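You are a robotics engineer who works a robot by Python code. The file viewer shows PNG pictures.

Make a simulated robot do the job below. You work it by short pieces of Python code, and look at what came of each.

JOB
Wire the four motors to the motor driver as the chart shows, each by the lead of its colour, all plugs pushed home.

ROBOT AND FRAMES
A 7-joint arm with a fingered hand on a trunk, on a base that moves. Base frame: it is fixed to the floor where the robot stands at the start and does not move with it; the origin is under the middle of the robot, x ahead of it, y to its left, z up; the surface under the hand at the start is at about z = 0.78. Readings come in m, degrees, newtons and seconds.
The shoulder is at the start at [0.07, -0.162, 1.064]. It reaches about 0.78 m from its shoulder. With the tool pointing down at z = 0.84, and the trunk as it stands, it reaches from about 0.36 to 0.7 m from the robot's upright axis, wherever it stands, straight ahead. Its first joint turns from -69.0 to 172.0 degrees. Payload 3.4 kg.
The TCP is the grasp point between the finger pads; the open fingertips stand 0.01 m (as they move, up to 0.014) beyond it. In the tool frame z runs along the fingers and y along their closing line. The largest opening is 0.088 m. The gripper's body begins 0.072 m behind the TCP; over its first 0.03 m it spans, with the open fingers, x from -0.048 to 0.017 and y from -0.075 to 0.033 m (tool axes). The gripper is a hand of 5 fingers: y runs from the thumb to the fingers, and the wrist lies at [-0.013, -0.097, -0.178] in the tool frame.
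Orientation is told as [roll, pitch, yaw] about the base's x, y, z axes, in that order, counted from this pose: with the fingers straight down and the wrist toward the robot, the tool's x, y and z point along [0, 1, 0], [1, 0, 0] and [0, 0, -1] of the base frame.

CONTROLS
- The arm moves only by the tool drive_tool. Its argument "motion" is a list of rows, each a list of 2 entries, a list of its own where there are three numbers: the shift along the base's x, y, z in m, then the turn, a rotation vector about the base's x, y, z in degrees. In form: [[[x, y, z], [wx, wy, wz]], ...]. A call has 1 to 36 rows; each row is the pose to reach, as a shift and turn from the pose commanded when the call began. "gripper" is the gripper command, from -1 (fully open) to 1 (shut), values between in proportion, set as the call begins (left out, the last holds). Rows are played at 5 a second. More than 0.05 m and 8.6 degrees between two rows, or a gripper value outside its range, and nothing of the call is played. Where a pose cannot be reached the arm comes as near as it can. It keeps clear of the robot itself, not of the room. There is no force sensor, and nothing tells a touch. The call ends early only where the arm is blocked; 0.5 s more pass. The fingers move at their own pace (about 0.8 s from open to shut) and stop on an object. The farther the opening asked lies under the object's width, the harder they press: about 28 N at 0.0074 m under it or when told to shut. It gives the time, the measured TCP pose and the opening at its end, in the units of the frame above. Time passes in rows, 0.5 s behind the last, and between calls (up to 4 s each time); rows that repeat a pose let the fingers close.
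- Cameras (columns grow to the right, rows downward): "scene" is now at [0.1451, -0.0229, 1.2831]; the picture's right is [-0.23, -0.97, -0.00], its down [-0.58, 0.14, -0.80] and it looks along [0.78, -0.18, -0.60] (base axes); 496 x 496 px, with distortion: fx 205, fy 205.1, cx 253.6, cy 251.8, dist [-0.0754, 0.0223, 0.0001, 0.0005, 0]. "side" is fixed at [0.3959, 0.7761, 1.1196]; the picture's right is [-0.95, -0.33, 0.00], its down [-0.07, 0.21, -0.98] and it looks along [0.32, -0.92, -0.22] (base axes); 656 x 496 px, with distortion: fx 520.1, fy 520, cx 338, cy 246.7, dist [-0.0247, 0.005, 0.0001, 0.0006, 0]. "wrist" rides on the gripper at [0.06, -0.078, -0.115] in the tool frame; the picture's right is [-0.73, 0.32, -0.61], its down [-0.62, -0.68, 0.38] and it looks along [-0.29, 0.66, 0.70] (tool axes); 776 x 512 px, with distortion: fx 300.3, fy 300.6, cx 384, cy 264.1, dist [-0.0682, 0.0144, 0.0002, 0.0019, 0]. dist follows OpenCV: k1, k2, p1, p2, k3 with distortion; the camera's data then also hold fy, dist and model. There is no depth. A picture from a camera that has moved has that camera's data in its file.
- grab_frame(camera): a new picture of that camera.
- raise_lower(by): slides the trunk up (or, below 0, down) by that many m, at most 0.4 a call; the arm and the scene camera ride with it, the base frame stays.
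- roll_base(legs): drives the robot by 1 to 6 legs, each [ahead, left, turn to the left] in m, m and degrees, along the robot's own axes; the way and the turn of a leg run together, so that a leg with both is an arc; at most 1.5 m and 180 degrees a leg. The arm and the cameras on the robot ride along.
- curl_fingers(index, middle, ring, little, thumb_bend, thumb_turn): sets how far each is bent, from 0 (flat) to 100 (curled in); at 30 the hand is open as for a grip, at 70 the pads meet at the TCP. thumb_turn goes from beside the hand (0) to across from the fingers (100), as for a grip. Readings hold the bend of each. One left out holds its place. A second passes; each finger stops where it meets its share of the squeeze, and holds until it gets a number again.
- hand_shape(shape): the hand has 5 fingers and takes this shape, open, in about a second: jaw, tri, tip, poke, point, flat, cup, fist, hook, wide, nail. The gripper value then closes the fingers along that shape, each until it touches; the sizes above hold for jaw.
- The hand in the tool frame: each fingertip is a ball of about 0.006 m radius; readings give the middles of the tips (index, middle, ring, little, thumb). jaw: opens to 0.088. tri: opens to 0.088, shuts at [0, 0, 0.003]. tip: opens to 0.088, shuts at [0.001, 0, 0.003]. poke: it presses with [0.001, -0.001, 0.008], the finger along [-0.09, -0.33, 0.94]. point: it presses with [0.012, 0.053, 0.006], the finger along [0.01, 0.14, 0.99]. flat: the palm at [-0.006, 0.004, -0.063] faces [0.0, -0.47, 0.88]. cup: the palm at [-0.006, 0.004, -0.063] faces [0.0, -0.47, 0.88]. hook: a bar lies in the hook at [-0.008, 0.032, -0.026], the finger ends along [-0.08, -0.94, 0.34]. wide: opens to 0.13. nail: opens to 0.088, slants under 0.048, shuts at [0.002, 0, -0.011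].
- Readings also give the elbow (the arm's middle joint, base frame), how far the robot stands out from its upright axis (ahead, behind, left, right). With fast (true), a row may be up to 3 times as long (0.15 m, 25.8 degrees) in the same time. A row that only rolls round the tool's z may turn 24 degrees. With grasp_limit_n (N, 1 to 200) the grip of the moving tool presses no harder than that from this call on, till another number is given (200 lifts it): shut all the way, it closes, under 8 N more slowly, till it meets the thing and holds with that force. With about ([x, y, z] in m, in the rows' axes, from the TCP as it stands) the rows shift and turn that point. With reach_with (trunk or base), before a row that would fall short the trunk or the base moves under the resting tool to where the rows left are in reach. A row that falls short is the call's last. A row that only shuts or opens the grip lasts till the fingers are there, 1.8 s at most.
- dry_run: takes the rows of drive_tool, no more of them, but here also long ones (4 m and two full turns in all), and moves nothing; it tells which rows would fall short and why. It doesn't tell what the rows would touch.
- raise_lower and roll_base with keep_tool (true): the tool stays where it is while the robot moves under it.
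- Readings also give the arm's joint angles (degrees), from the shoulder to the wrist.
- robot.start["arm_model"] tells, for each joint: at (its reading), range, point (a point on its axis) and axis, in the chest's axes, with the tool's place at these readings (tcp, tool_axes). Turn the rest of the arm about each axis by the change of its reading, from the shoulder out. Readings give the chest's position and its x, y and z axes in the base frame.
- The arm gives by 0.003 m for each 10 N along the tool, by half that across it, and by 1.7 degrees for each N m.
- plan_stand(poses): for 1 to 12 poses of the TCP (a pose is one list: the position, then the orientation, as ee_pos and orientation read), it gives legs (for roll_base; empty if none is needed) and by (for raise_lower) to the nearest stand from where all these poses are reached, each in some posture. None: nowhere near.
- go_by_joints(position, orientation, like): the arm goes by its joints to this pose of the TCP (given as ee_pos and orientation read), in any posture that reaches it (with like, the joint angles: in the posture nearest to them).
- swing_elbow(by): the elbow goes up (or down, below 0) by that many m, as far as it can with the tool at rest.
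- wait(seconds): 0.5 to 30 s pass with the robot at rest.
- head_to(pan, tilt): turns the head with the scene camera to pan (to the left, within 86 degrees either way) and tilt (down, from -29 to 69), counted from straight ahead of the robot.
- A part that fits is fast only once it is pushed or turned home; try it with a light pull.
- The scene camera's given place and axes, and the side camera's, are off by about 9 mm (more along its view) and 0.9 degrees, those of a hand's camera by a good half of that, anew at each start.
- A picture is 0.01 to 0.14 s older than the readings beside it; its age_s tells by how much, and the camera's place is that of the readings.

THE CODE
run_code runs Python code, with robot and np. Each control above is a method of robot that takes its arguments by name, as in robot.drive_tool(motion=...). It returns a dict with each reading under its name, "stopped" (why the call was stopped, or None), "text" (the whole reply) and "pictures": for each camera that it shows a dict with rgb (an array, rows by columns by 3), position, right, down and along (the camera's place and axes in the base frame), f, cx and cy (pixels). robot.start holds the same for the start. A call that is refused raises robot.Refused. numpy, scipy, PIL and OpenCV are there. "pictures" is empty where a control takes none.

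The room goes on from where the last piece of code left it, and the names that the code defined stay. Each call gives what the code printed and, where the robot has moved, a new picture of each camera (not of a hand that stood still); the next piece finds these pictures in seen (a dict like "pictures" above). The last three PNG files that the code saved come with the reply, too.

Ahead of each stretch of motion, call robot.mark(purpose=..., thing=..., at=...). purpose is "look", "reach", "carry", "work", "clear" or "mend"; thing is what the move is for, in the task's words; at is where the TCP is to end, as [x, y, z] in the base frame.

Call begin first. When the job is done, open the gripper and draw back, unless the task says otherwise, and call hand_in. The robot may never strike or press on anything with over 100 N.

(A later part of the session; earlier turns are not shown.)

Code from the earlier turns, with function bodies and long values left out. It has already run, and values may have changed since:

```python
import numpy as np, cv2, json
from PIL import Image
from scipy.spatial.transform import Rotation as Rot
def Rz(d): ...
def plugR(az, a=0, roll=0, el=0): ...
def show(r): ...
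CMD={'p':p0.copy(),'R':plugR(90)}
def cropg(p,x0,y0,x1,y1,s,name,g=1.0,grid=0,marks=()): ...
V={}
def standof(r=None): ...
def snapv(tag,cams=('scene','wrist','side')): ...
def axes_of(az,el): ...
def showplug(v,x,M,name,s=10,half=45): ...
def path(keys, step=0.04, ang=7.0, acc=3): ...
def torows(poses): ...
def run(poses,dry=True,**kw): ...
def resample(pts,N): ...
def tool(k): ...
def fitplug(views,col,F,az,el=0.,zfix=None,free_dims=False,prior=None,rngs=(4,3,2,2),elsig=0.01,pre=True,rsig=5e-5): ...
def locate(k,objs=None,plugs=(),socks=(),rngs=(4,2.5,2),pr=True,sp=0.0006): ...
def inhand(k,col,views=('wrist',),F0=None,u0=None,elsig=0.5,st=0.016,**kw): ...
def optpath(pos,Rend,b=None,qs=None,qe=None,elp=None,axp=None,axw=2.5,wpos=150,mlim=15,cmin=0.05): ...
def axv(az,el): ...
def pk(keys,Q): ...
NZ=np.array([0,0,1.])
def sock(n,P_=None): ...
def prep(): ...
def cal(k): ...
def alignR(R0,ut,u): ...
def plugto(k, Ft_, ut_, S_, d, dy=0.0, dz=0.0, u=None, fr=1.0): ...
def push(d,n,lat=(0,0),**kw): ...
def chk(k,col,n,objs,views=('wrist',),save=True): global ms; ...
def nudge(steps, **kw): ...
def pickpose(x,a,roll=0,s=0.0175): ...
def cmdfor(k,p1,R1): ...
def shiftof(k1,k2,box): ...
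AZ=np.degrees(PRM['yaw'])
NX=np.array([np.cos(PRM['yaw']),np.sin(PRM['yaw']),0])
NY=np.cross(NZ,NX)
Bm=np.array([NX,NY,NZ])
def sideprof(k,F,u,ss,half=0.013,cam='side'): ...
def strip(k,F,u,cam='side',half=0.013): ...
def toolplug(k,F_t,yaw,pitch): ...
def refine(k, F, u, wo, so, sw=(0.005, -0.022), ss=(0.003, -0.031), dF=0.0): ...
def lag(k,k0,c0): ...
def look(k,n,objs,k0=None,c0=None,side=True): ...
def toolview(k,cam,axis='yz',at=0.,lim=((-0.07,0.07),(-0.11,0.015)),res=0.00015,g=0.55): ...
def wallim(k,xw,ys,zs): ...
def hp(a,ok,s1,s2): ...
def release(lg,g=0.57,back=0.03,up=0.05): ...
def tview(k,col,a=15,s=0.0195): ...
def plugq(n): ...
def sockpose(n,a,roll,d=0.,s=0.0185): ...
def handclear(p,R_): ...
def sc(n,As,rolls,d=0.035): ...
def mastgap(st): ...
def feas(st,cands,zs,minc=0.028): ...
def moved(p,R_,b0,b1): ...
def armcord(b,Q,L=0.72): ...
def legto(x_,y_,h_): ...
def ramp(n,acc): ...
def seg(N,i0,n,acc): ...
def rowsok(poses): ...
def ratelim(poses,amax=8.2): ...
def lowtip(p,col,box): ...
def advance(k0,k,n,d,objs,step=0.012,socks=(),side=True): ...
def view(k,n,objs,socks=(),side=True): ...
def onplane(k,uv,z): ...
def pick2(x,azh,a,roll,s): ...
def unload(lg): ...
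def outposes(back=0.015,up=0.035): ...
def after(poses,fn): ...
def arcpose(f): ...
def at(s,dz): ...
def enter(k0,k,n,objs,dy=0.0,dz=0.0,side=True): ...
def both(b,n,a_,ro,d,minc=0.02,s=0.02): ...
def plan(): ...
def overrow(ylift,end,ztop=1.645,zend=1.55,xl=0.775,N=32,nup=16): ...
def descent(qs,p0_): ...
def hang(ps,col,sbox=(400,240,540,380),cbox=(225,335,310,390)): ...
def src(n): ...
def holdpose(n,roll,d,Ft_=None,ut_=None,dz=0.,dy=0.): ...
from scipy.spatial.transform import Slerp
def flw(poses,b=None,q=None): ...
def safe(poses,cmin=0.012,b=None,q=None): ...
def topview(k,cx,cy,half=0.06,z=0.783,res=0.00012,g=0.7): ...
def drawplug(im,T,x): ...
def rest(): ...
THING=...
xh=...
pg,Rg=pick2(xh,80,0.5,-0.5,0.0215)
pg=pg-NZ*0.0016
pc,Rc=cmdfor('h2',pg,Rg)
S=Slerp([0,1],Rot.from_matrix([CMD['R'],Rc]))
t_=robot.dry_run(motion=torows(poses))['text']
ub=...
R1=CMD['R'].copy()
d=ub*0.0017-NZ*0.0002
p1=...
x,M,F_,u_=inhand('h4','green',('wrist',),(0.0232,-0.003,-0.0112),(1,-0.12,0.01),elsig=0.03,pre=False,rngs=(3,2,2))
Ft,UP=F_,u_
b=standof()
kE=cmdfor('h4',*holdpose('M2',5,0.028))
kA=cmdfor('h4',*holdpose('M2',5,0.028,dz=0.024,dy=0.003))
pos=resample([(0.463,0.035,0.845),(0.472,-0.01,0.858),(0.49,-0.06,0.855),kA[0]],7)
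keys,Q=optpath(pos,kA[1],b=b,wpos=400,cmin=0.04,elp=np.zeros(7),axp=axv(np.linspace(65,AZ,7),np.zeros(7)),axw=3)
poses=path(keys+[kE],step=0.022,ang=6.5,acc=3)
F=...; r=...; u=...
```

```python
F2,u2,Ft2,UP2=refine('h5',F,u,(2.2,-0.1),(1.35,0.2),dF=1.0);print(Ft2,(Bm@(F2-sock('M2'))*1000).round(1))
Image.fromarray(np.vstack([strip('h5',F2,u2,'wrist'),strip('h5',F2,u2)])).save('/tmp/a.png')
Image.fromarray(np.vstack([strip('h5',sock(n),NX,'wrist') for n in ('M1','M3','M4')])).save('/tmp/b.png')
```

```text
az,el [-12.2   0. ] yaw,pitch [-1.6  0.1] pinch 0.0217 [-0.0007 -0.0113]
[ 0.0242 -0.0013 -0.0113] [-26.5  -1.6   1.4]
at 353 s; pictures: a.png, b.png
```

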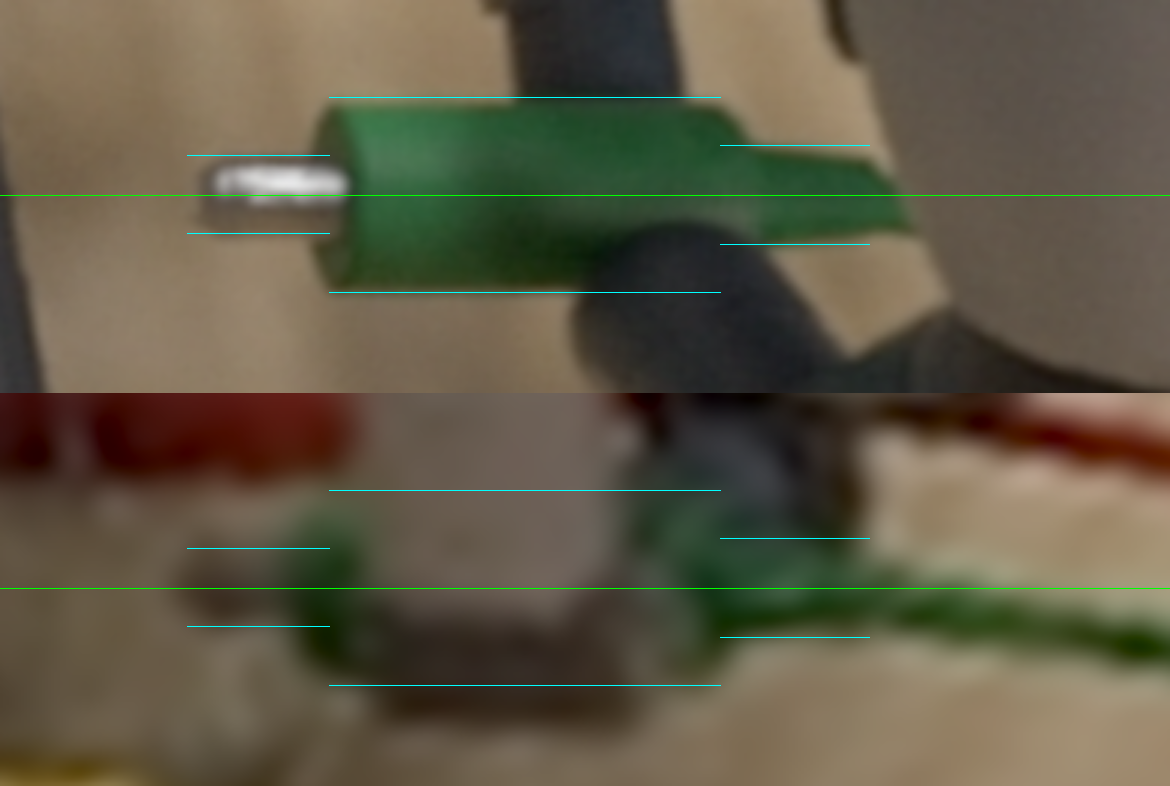

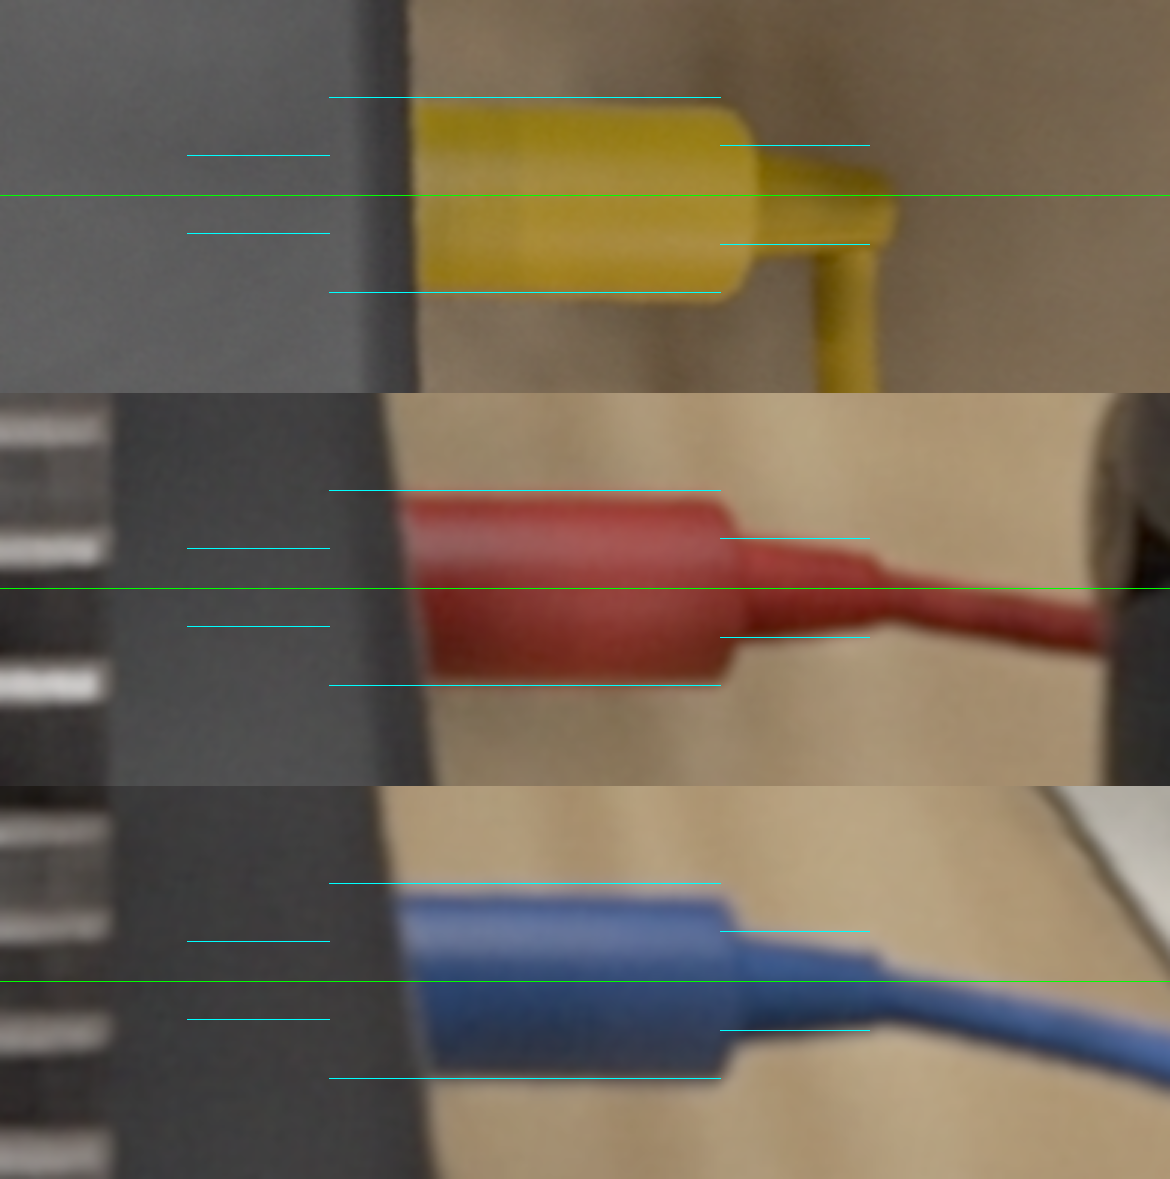

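```python
F,u,Ft,UP=refine('h5',F,u,(2.3,0.05),(1.35,0.2),dF=0.7)
F,u=advance('h5','h6','M2',0.013,('DRV','EL'),step=0.008)
```

```text
az,el [-12.1   0.1] yaw,pitch [-1.7  0. ] pinch 0.0214 [-0.0005 -0.0113]
chart clearance (0.108, 'fore') 0 end q [  36.   39. -108.   71. -121.   64.   13.] min margin 16 err 0.02
[36.3, 39.2, -107.5, 71.4, -120.4, 64.5, 12.8] 0.0078
locate h6_wrist [-0.    0.21  1.36] [ 0.09 -0.06  0.04] sd [0.11 0.07 0.09] n 143 med 0.36
rel [-13.4   1.    0.3] az,el [-6.8 -0.1]
at 354 s; pictures: scene, wrist, side, a.png
```

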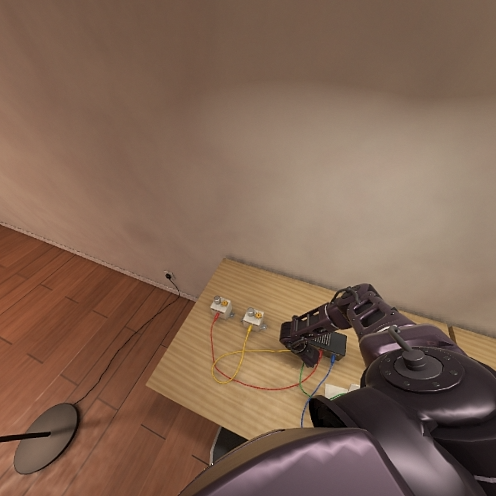

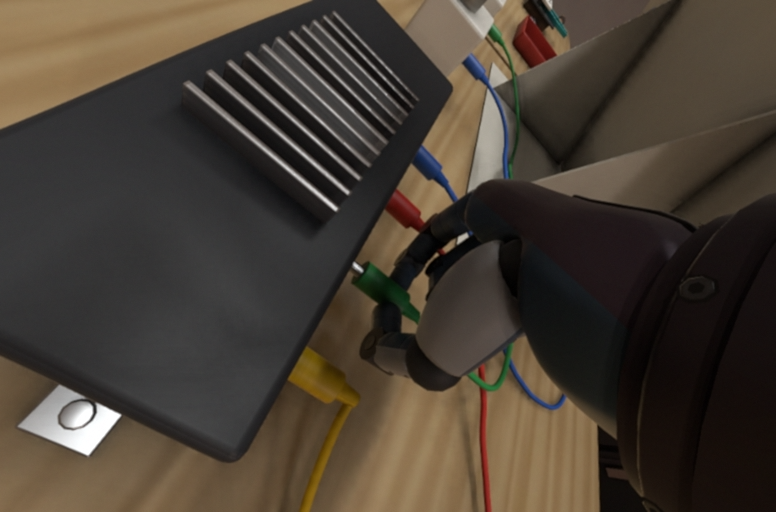

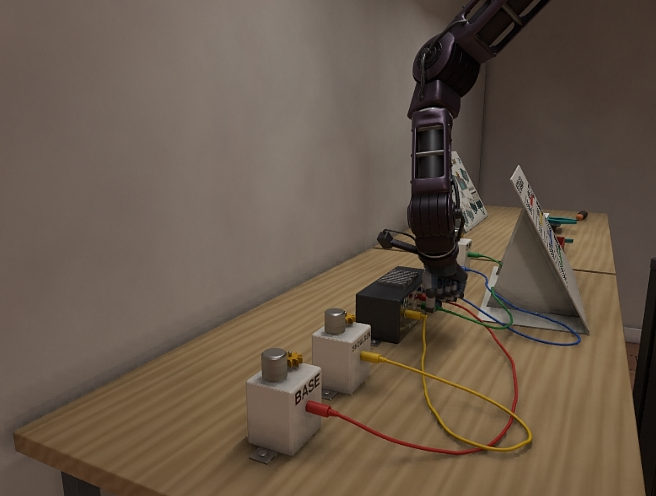

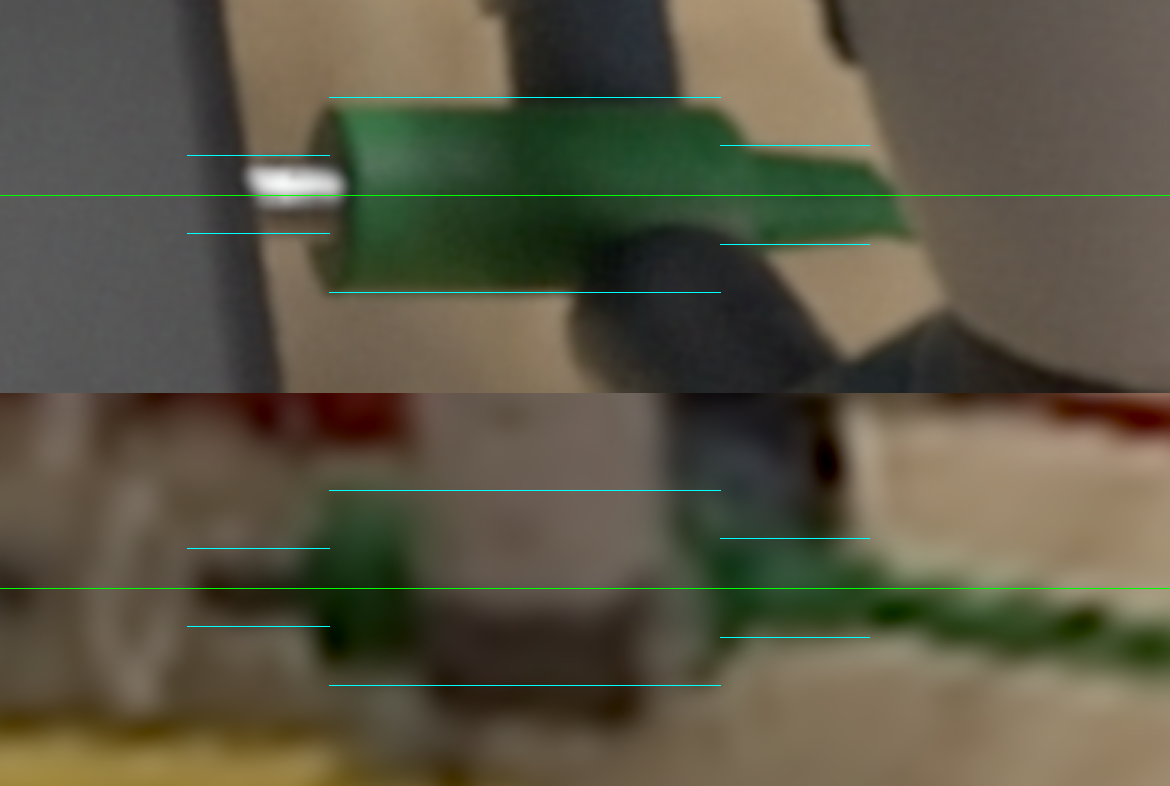

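```python
enter('h6','h7','M2',('DRV','EL'),dy=0.0001,dz=-0.0001)
```

```text
locate h7_wrist [ 0.04 -0.4  -0.31] [ 0.06 -0.02 -0.03] sd [0.11 0.06 0.08] n 150 med 0.3
rigid front rel [-7.2 -0.9 -1.1] tips [[0.0035, 0.0078, -0.0108], [0.0028, -0.0116, -0.0124]] 0.0078
lag [1.7 1.1 0.9]
at 355 s; pictures: scene, wrist, side, a.png
```

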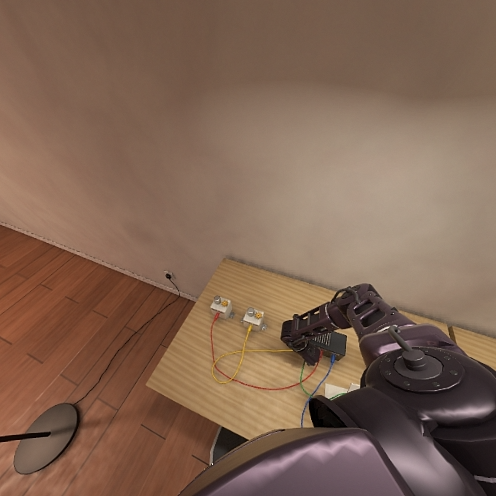

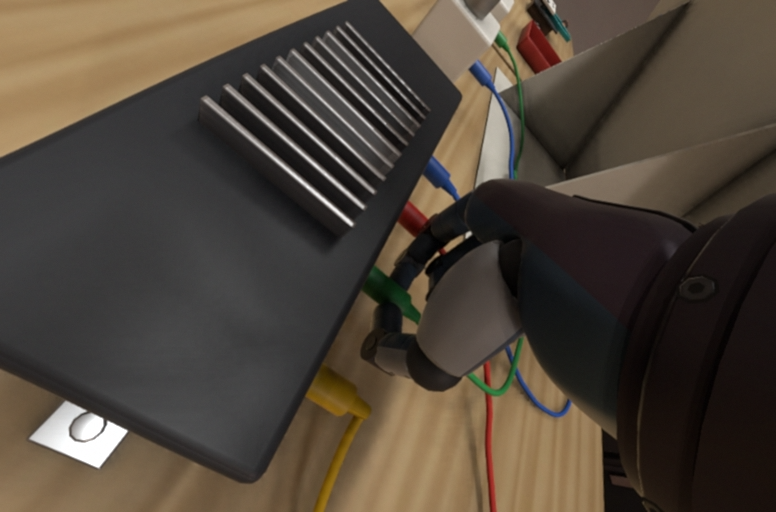

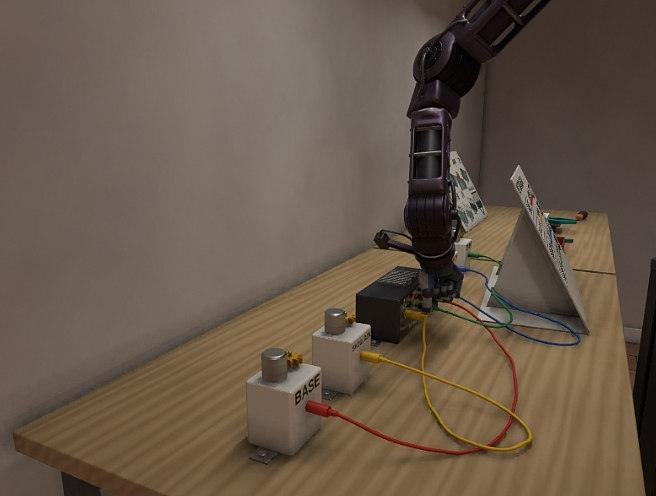

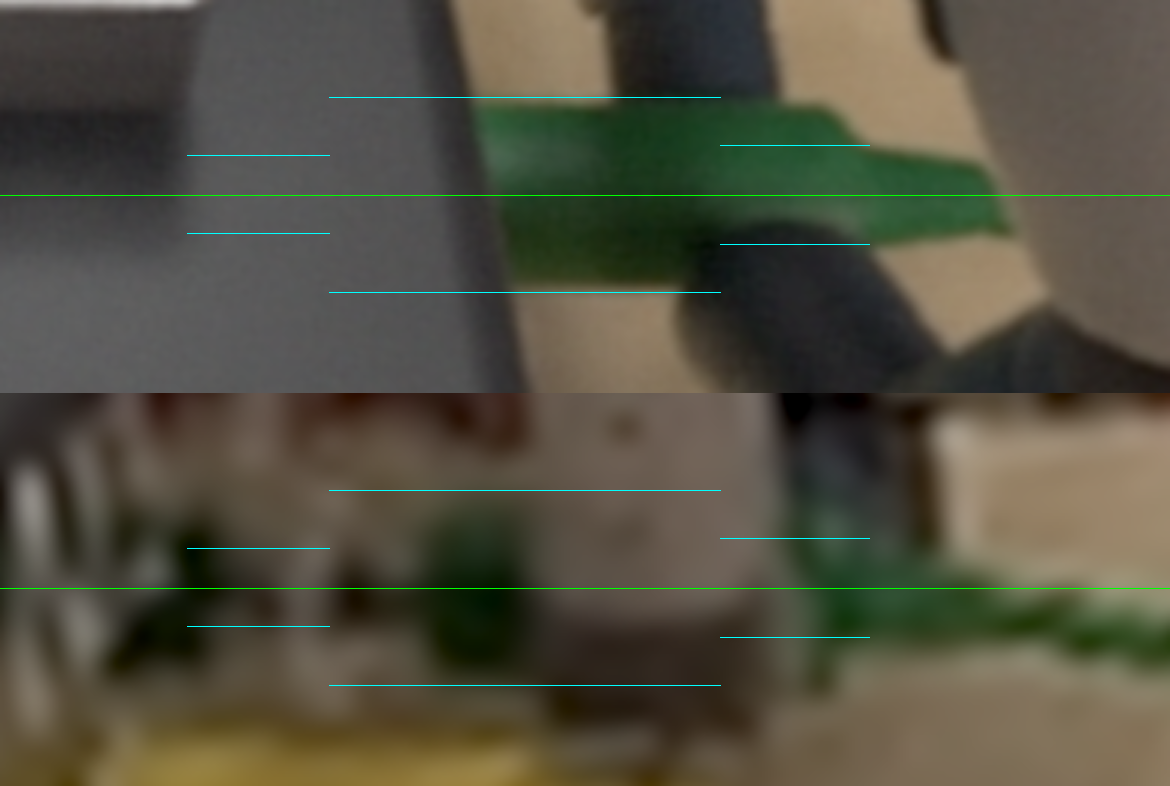

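```python
robot.mark(purpose='work',thing=THING,at=[float(v) for v in CMD['p']+NX*0.007])
c1=CMD['p'].copy()
steps=[(0.8,0.5,0.5,0,0)]+[(0.8+11.8*f,0.5+1.0*f,0.5-0.6*f,-2*f,0) for f in np.arange(1,7)/6]
r=nudge(steps,grasp_limit_n=20);look('h8','M2',('DRV','EL'),'h7',c1)
```

```text
locate h8_wrist [ 0.17 -0.12  0.85] [-0.   -0.    0.05] sd [0.11 0.06 0.09] n 162 med 0.24
rigid front rel [ 1.4 -0.2 -0.9] tips [[0.004, 0.0079, -0.0109], [0.0017, -0.0115, -0.0127]] 0.0065
lag [ 4.   0.  -0.4]
at 357 s; pictures: scene, wrist, side, a.png
```

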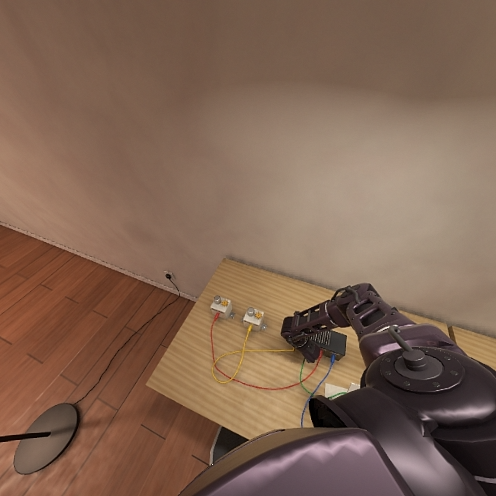

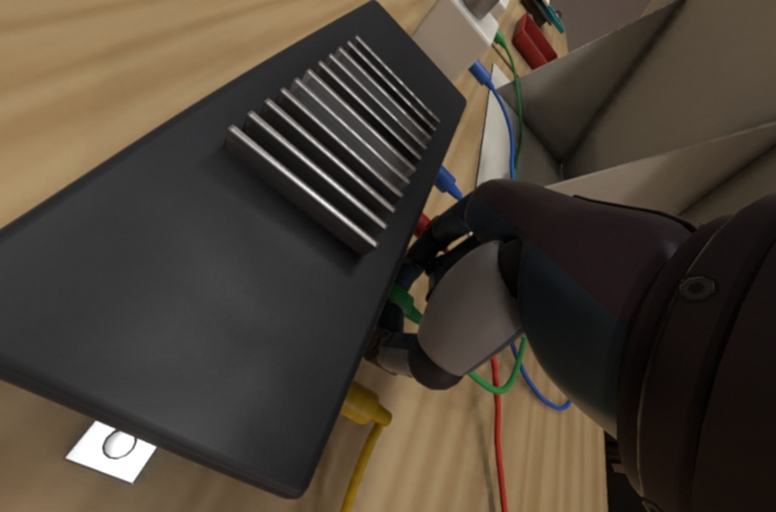

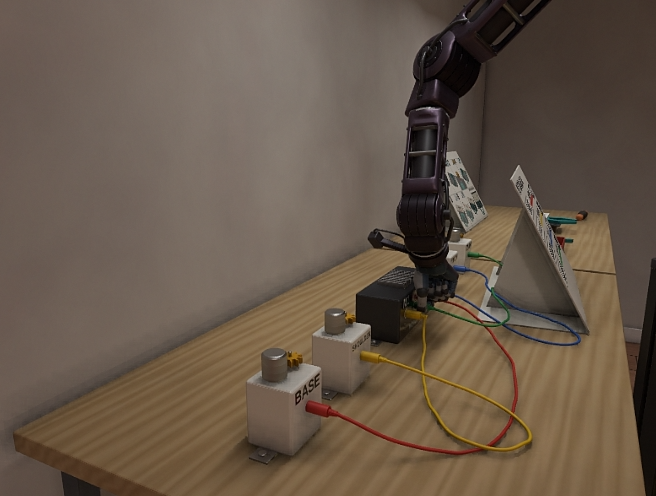

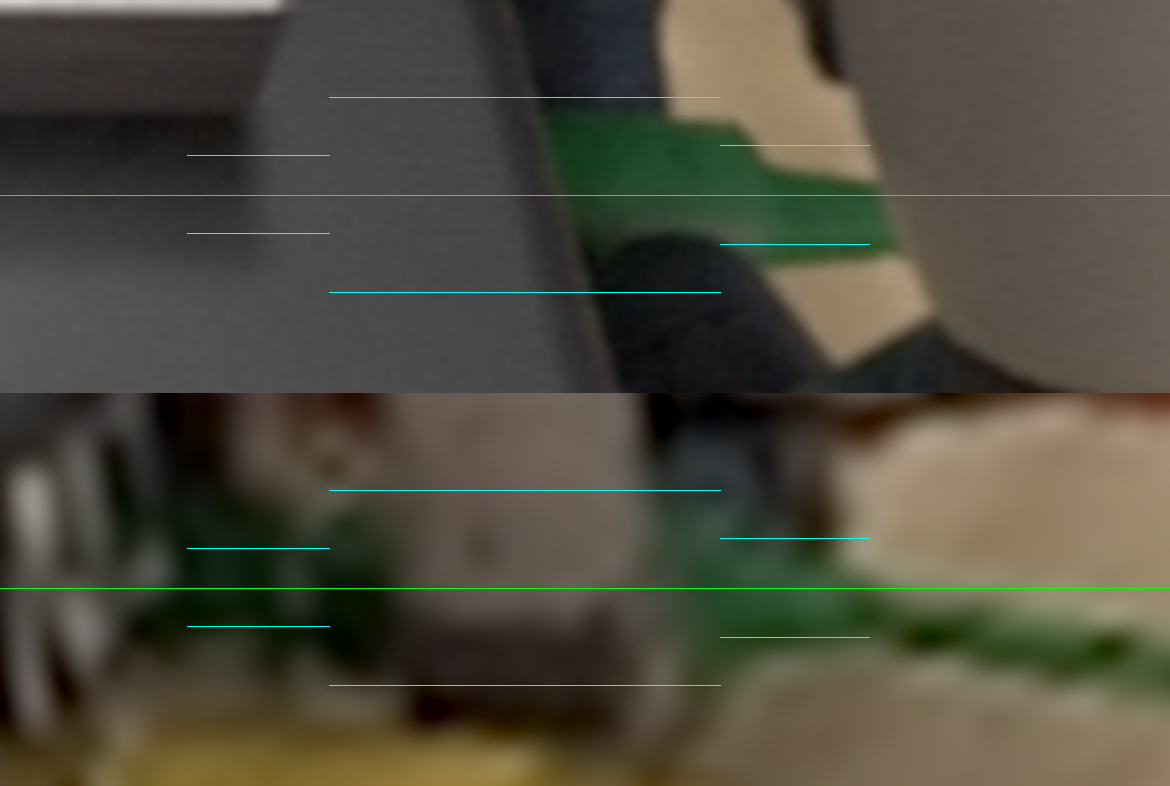

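```python
r=nudge([(1.1,-0.5,0.5,0,0),(2.2,-0.9,0.9,0,0)]);look('h9','M2',('DRV','EL'),'h7',c1)
Image.fromarray(np.vstack([strip('h8',sock('M2'),NX,'wrist'),strip('h9',sock('M2'),NX,'wrist'),strip('h9',sock('M1'),NX,'wrist')])).save('/tmp/b.png')
```

```text
locate h9_wrist [0.11 0.55 1.12] [ 0.01 -0.03  0.01] sd [0.11 0.06 0.09] n 160 med 0.26
rigid front rel [ 1.9 -1.  -0.2] tips [[0.004, 0.0079, -0.0109], [0.0005, -0.0106, -0.0122]] 0.0065
lag [ 5.7 -0.1 -0.2]
at 357 s; pictures: scene, wrist, side, a.png, b.png
```

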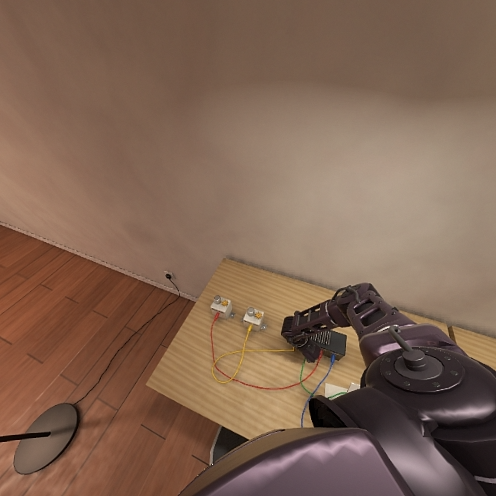

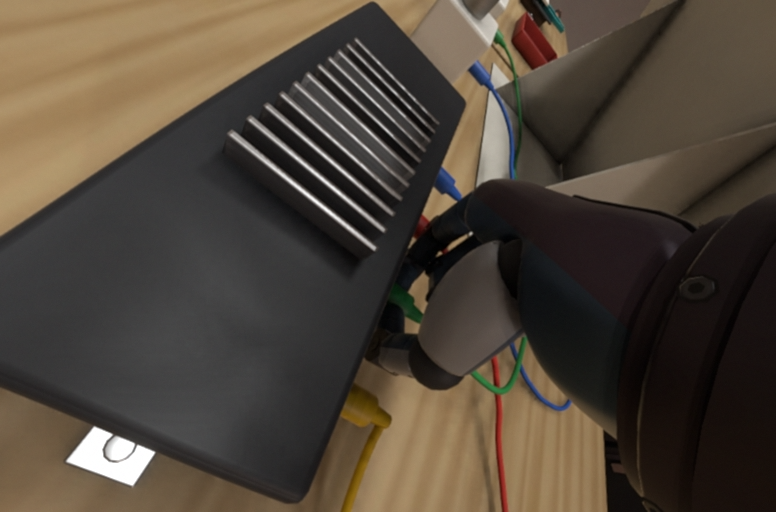

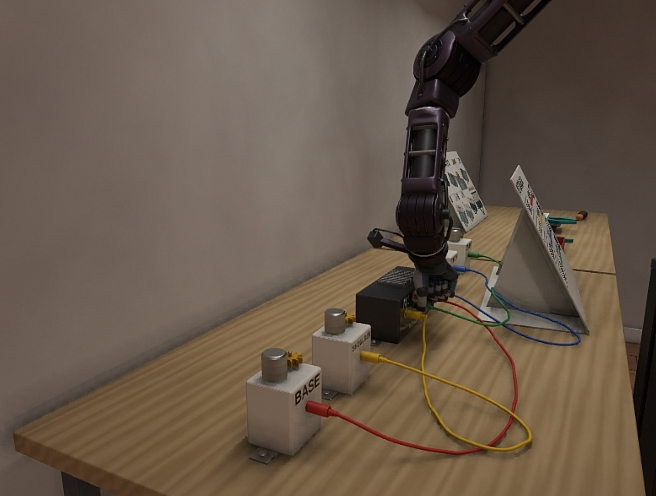

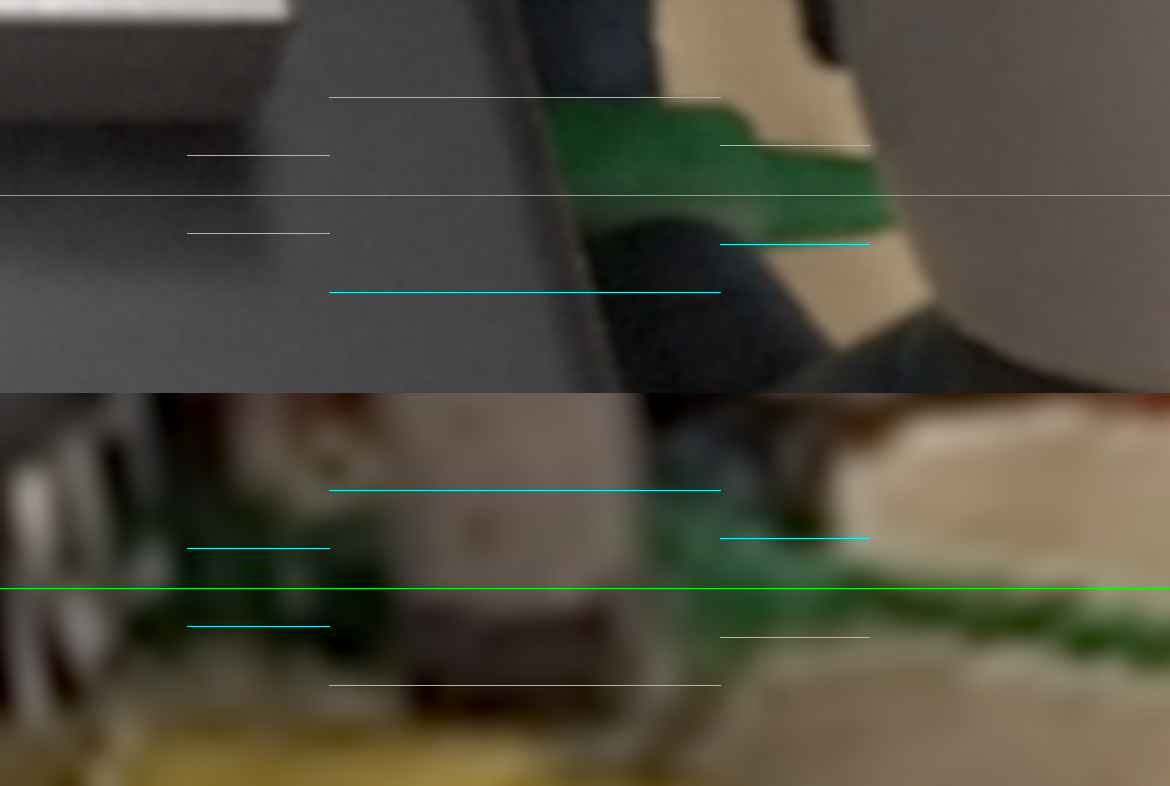

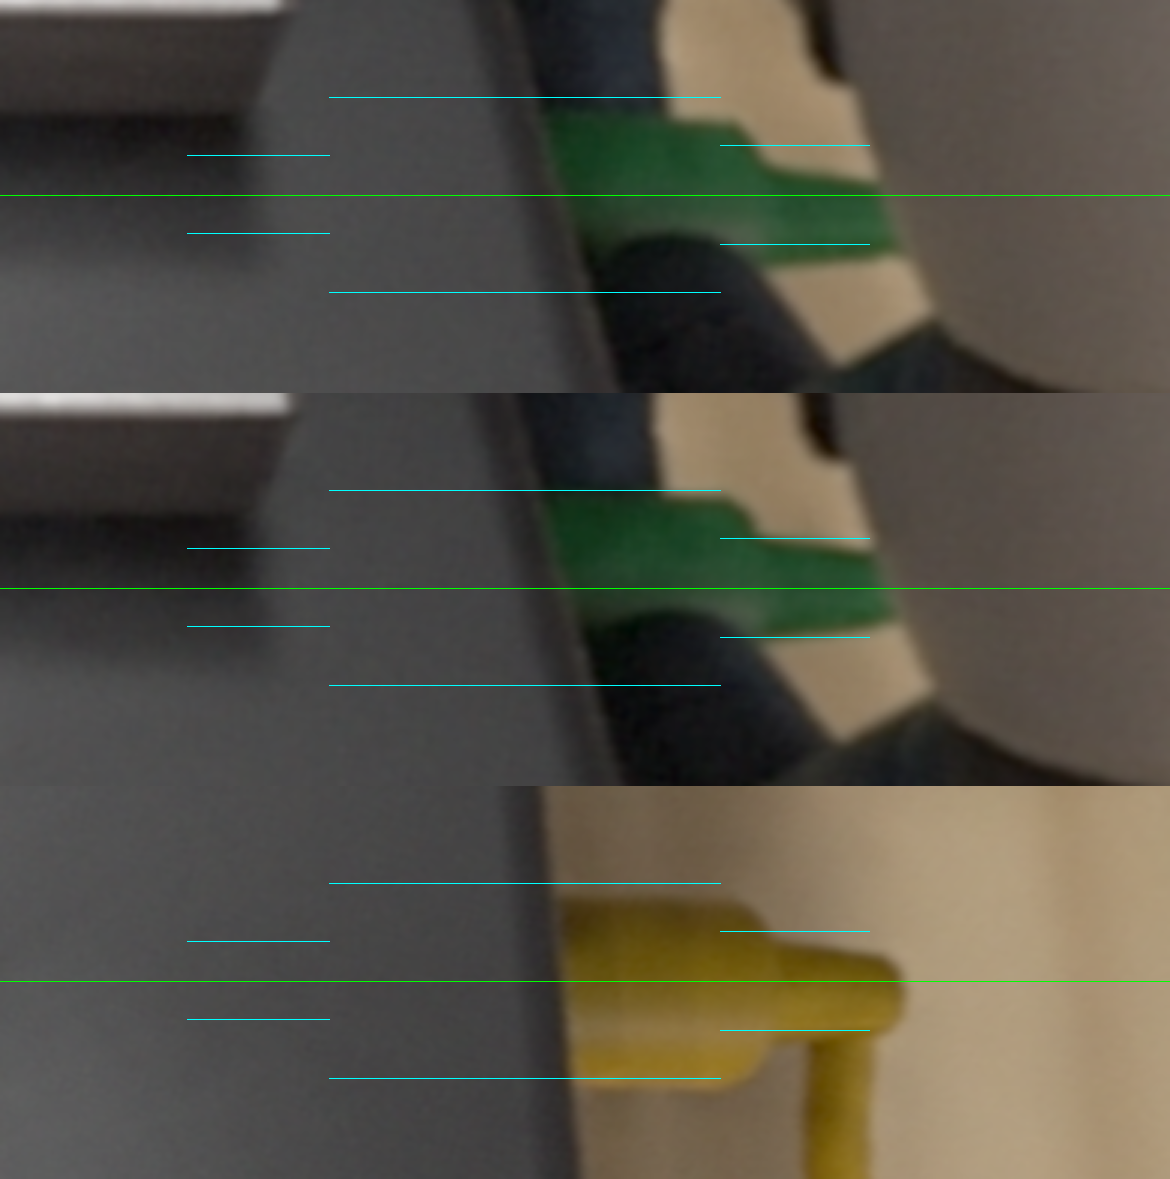

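```python
r=unload((6.5,0.9,0.6))
po=outposes(back=0.012,up=0.04)
po=po+[(po[-1][0]+NZ*0.018-NX*0.005,po[-1][1])]
pf=sock('M2')-NX*0.072+NY*0.05+NZ*0.135;Rf=plugR(AZ,0,5)
def rest(): return path([(pf,Rf)],step=0.03,ang=6,acc=2)
p2=after(po,rest)
if safe(po+p2,0.03):
    robot.mark(purpose='clear',thing=THING,at=[float(v) for v in pf])
    r=run(po,gripper=0.6);print(r['gripper_width'],r['ee_pos'])
    r=run(p2,gripper=-1,grasp_limit_n=200);show(r)
    snapv('z1');ms=locate('z1',('DRV','EL','CL'))
    Image.fromarray(np.vstack([strip('z1',sock(n),NX,'wrist') for n in ('M1','M2','M3','M4')])).save('/tmp/a.png')
```

```text
chart clearance (0.111, 'hand') 7 end q [  60.   47. -119.  110. -115.   81.   33.] min margin 0 err 0.05
0.0174 [0.5263, -0.094, 0.8554]
stopped None
time_s 361.9
ee_pos [0.4928, -0.0406, 0.9598]
orientation [-0.2, 4.7, -96.5]
gripper_width 0.0873
bend [30.0, 93.0, 95.0, 96.0, 30.0, 97.0]
fingertips [[0.0003, 0.0491, 0.0025], [-0.0069, -0.0034, -0.0398], [-0.021, -0.0057, -0.0469], [-0.0312, -0.0072, -0.0522], [-0.0004, -0.05, 0.001]]
joint angles [64.1, 45.1, -124.9, 110.4, -112.5, 77.7, 34.1]
elbow [0.5886, -0.1194, 1.3227]
robot x, y, heading [0.1446, -0.0202, 40.1]
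chest position [0.1491, -0.0197, 1.4396]
locate z1_wrist [0.55 0.62 1.59] [ 0.03  0.01 -0.02] sd [0.27 0.14 0.23] n 262 med 0.33
at 362 s; pictures: scene, wrist, side, a.png
```

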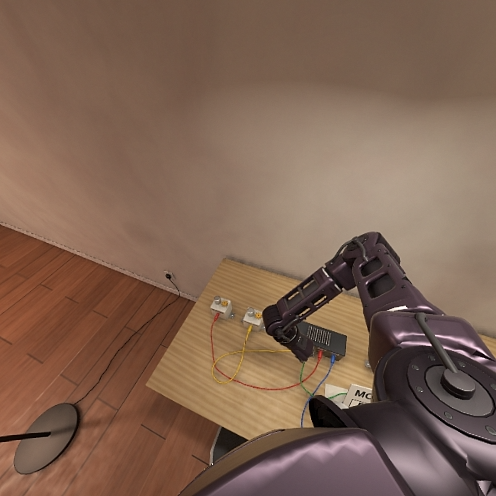

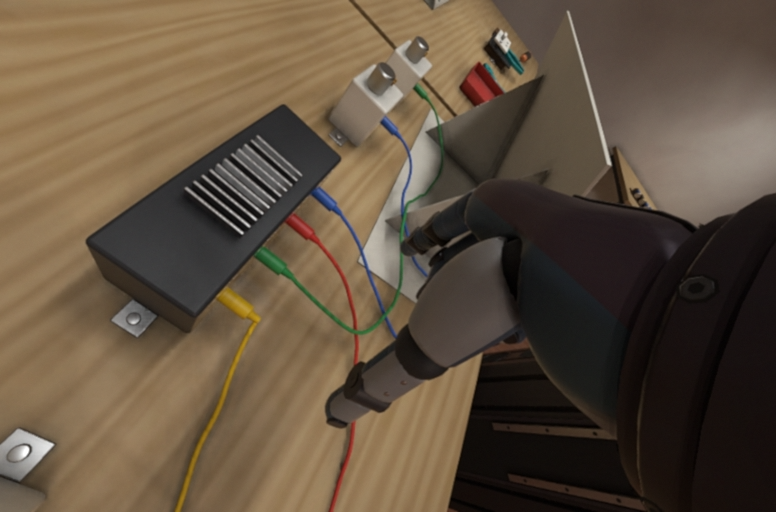

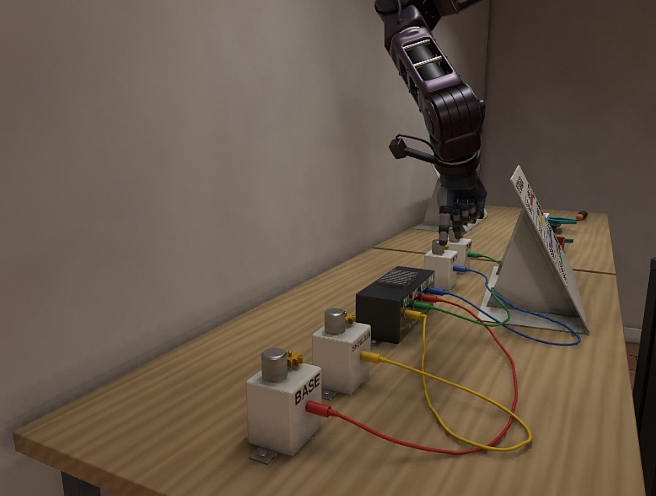

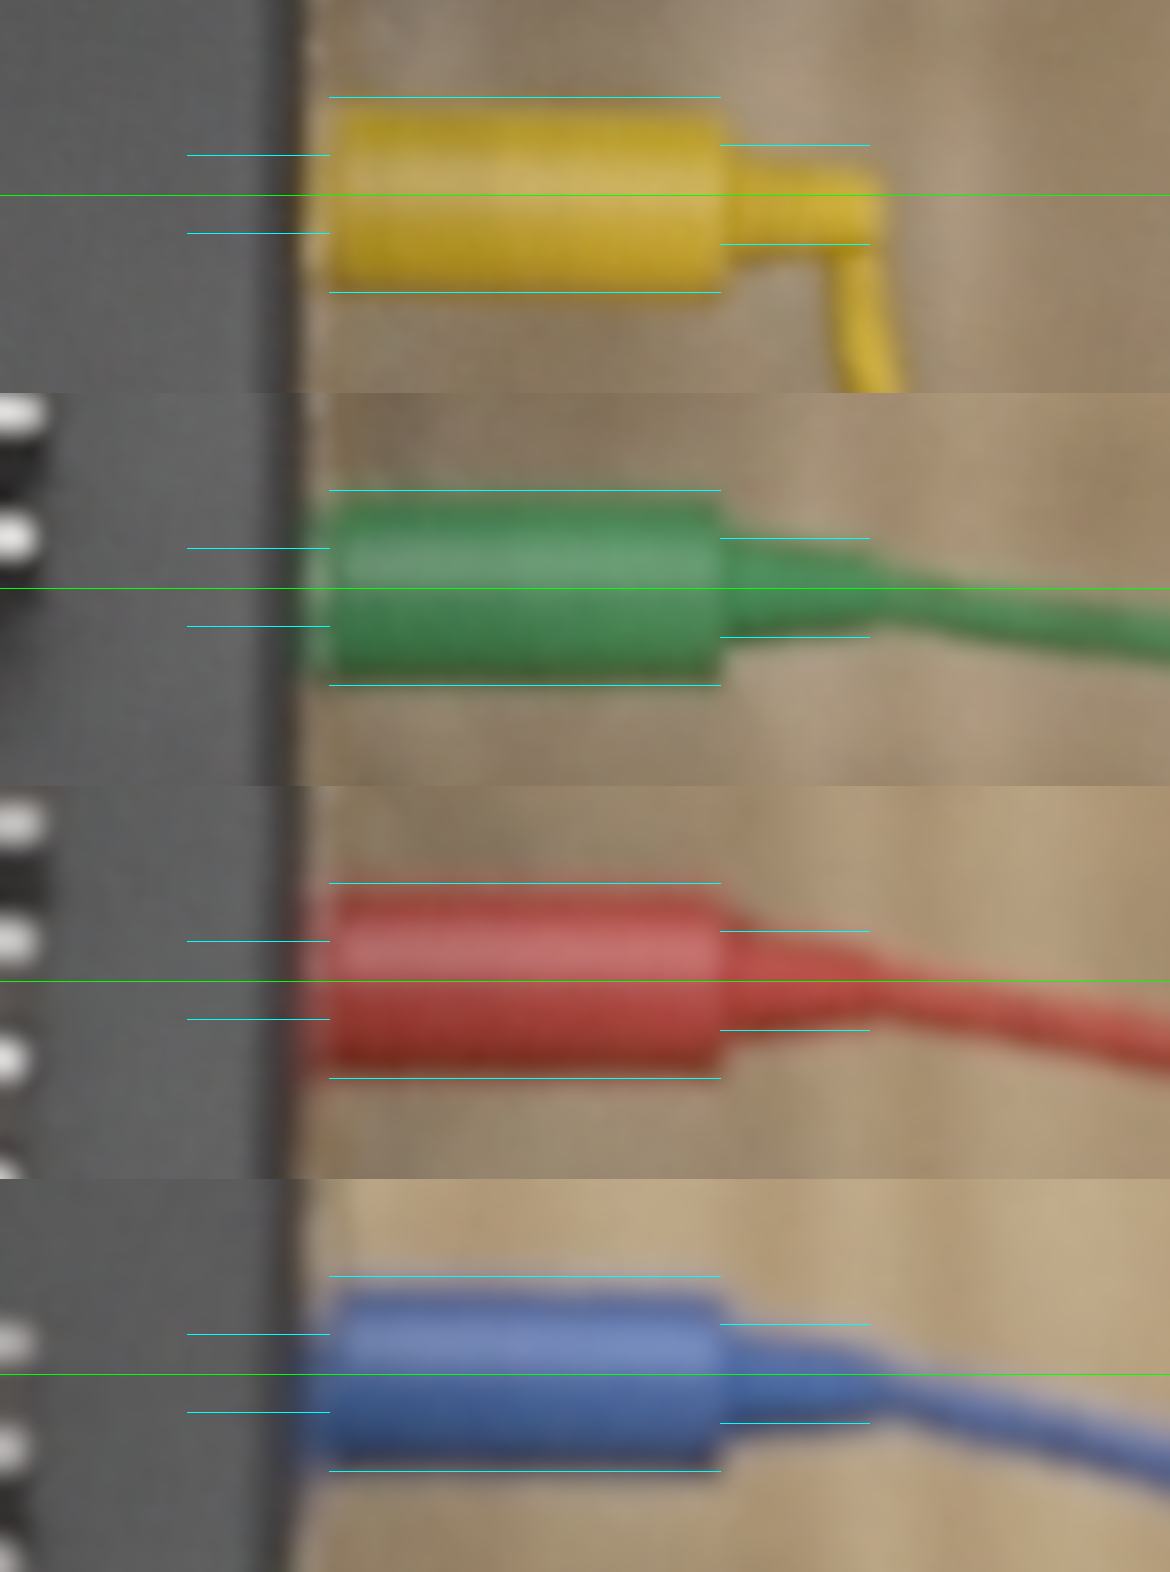

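```python
Image.fromarray(np.vstack([strip('z1',sock('EL'),NX,'wrist'),strip('z1',sock('CL'),NX,'wrist'),strip('z1',sock('BASE'),NX),strip('z1',sock('SH'),NX)])).save('/tmp/a.png')
s0=V['start_scene']['rgb'];w0=V['start_wrist']['rgb']
A=cv2.resize(s0[170:496,0:496],None,fx=2.6,fy=2.6,interpolation=cv2.INTER_CUBIC);B=cv2.resize(w0,(A.shape[1],int(512*A.shape[1]/776)),interpolation=cv2.INTER_CUBIC)
Image.fromarray(np.vstack([A,B])).save('/tmp/b.png')
a0=V['start_side']['rgb'];a1=V['z1_side']['rgb']
Image.fromarray(np.vstack([cv2.resize(a[130:480,220:640],None,fx=2.4,fy=2.4,interpolation=cv2.INTER_CUBIC) for a in (a0,a1)])).save('/tmp/c.png')
```

```text
at 362 s; pictures: a.png, b.png, c.png
```

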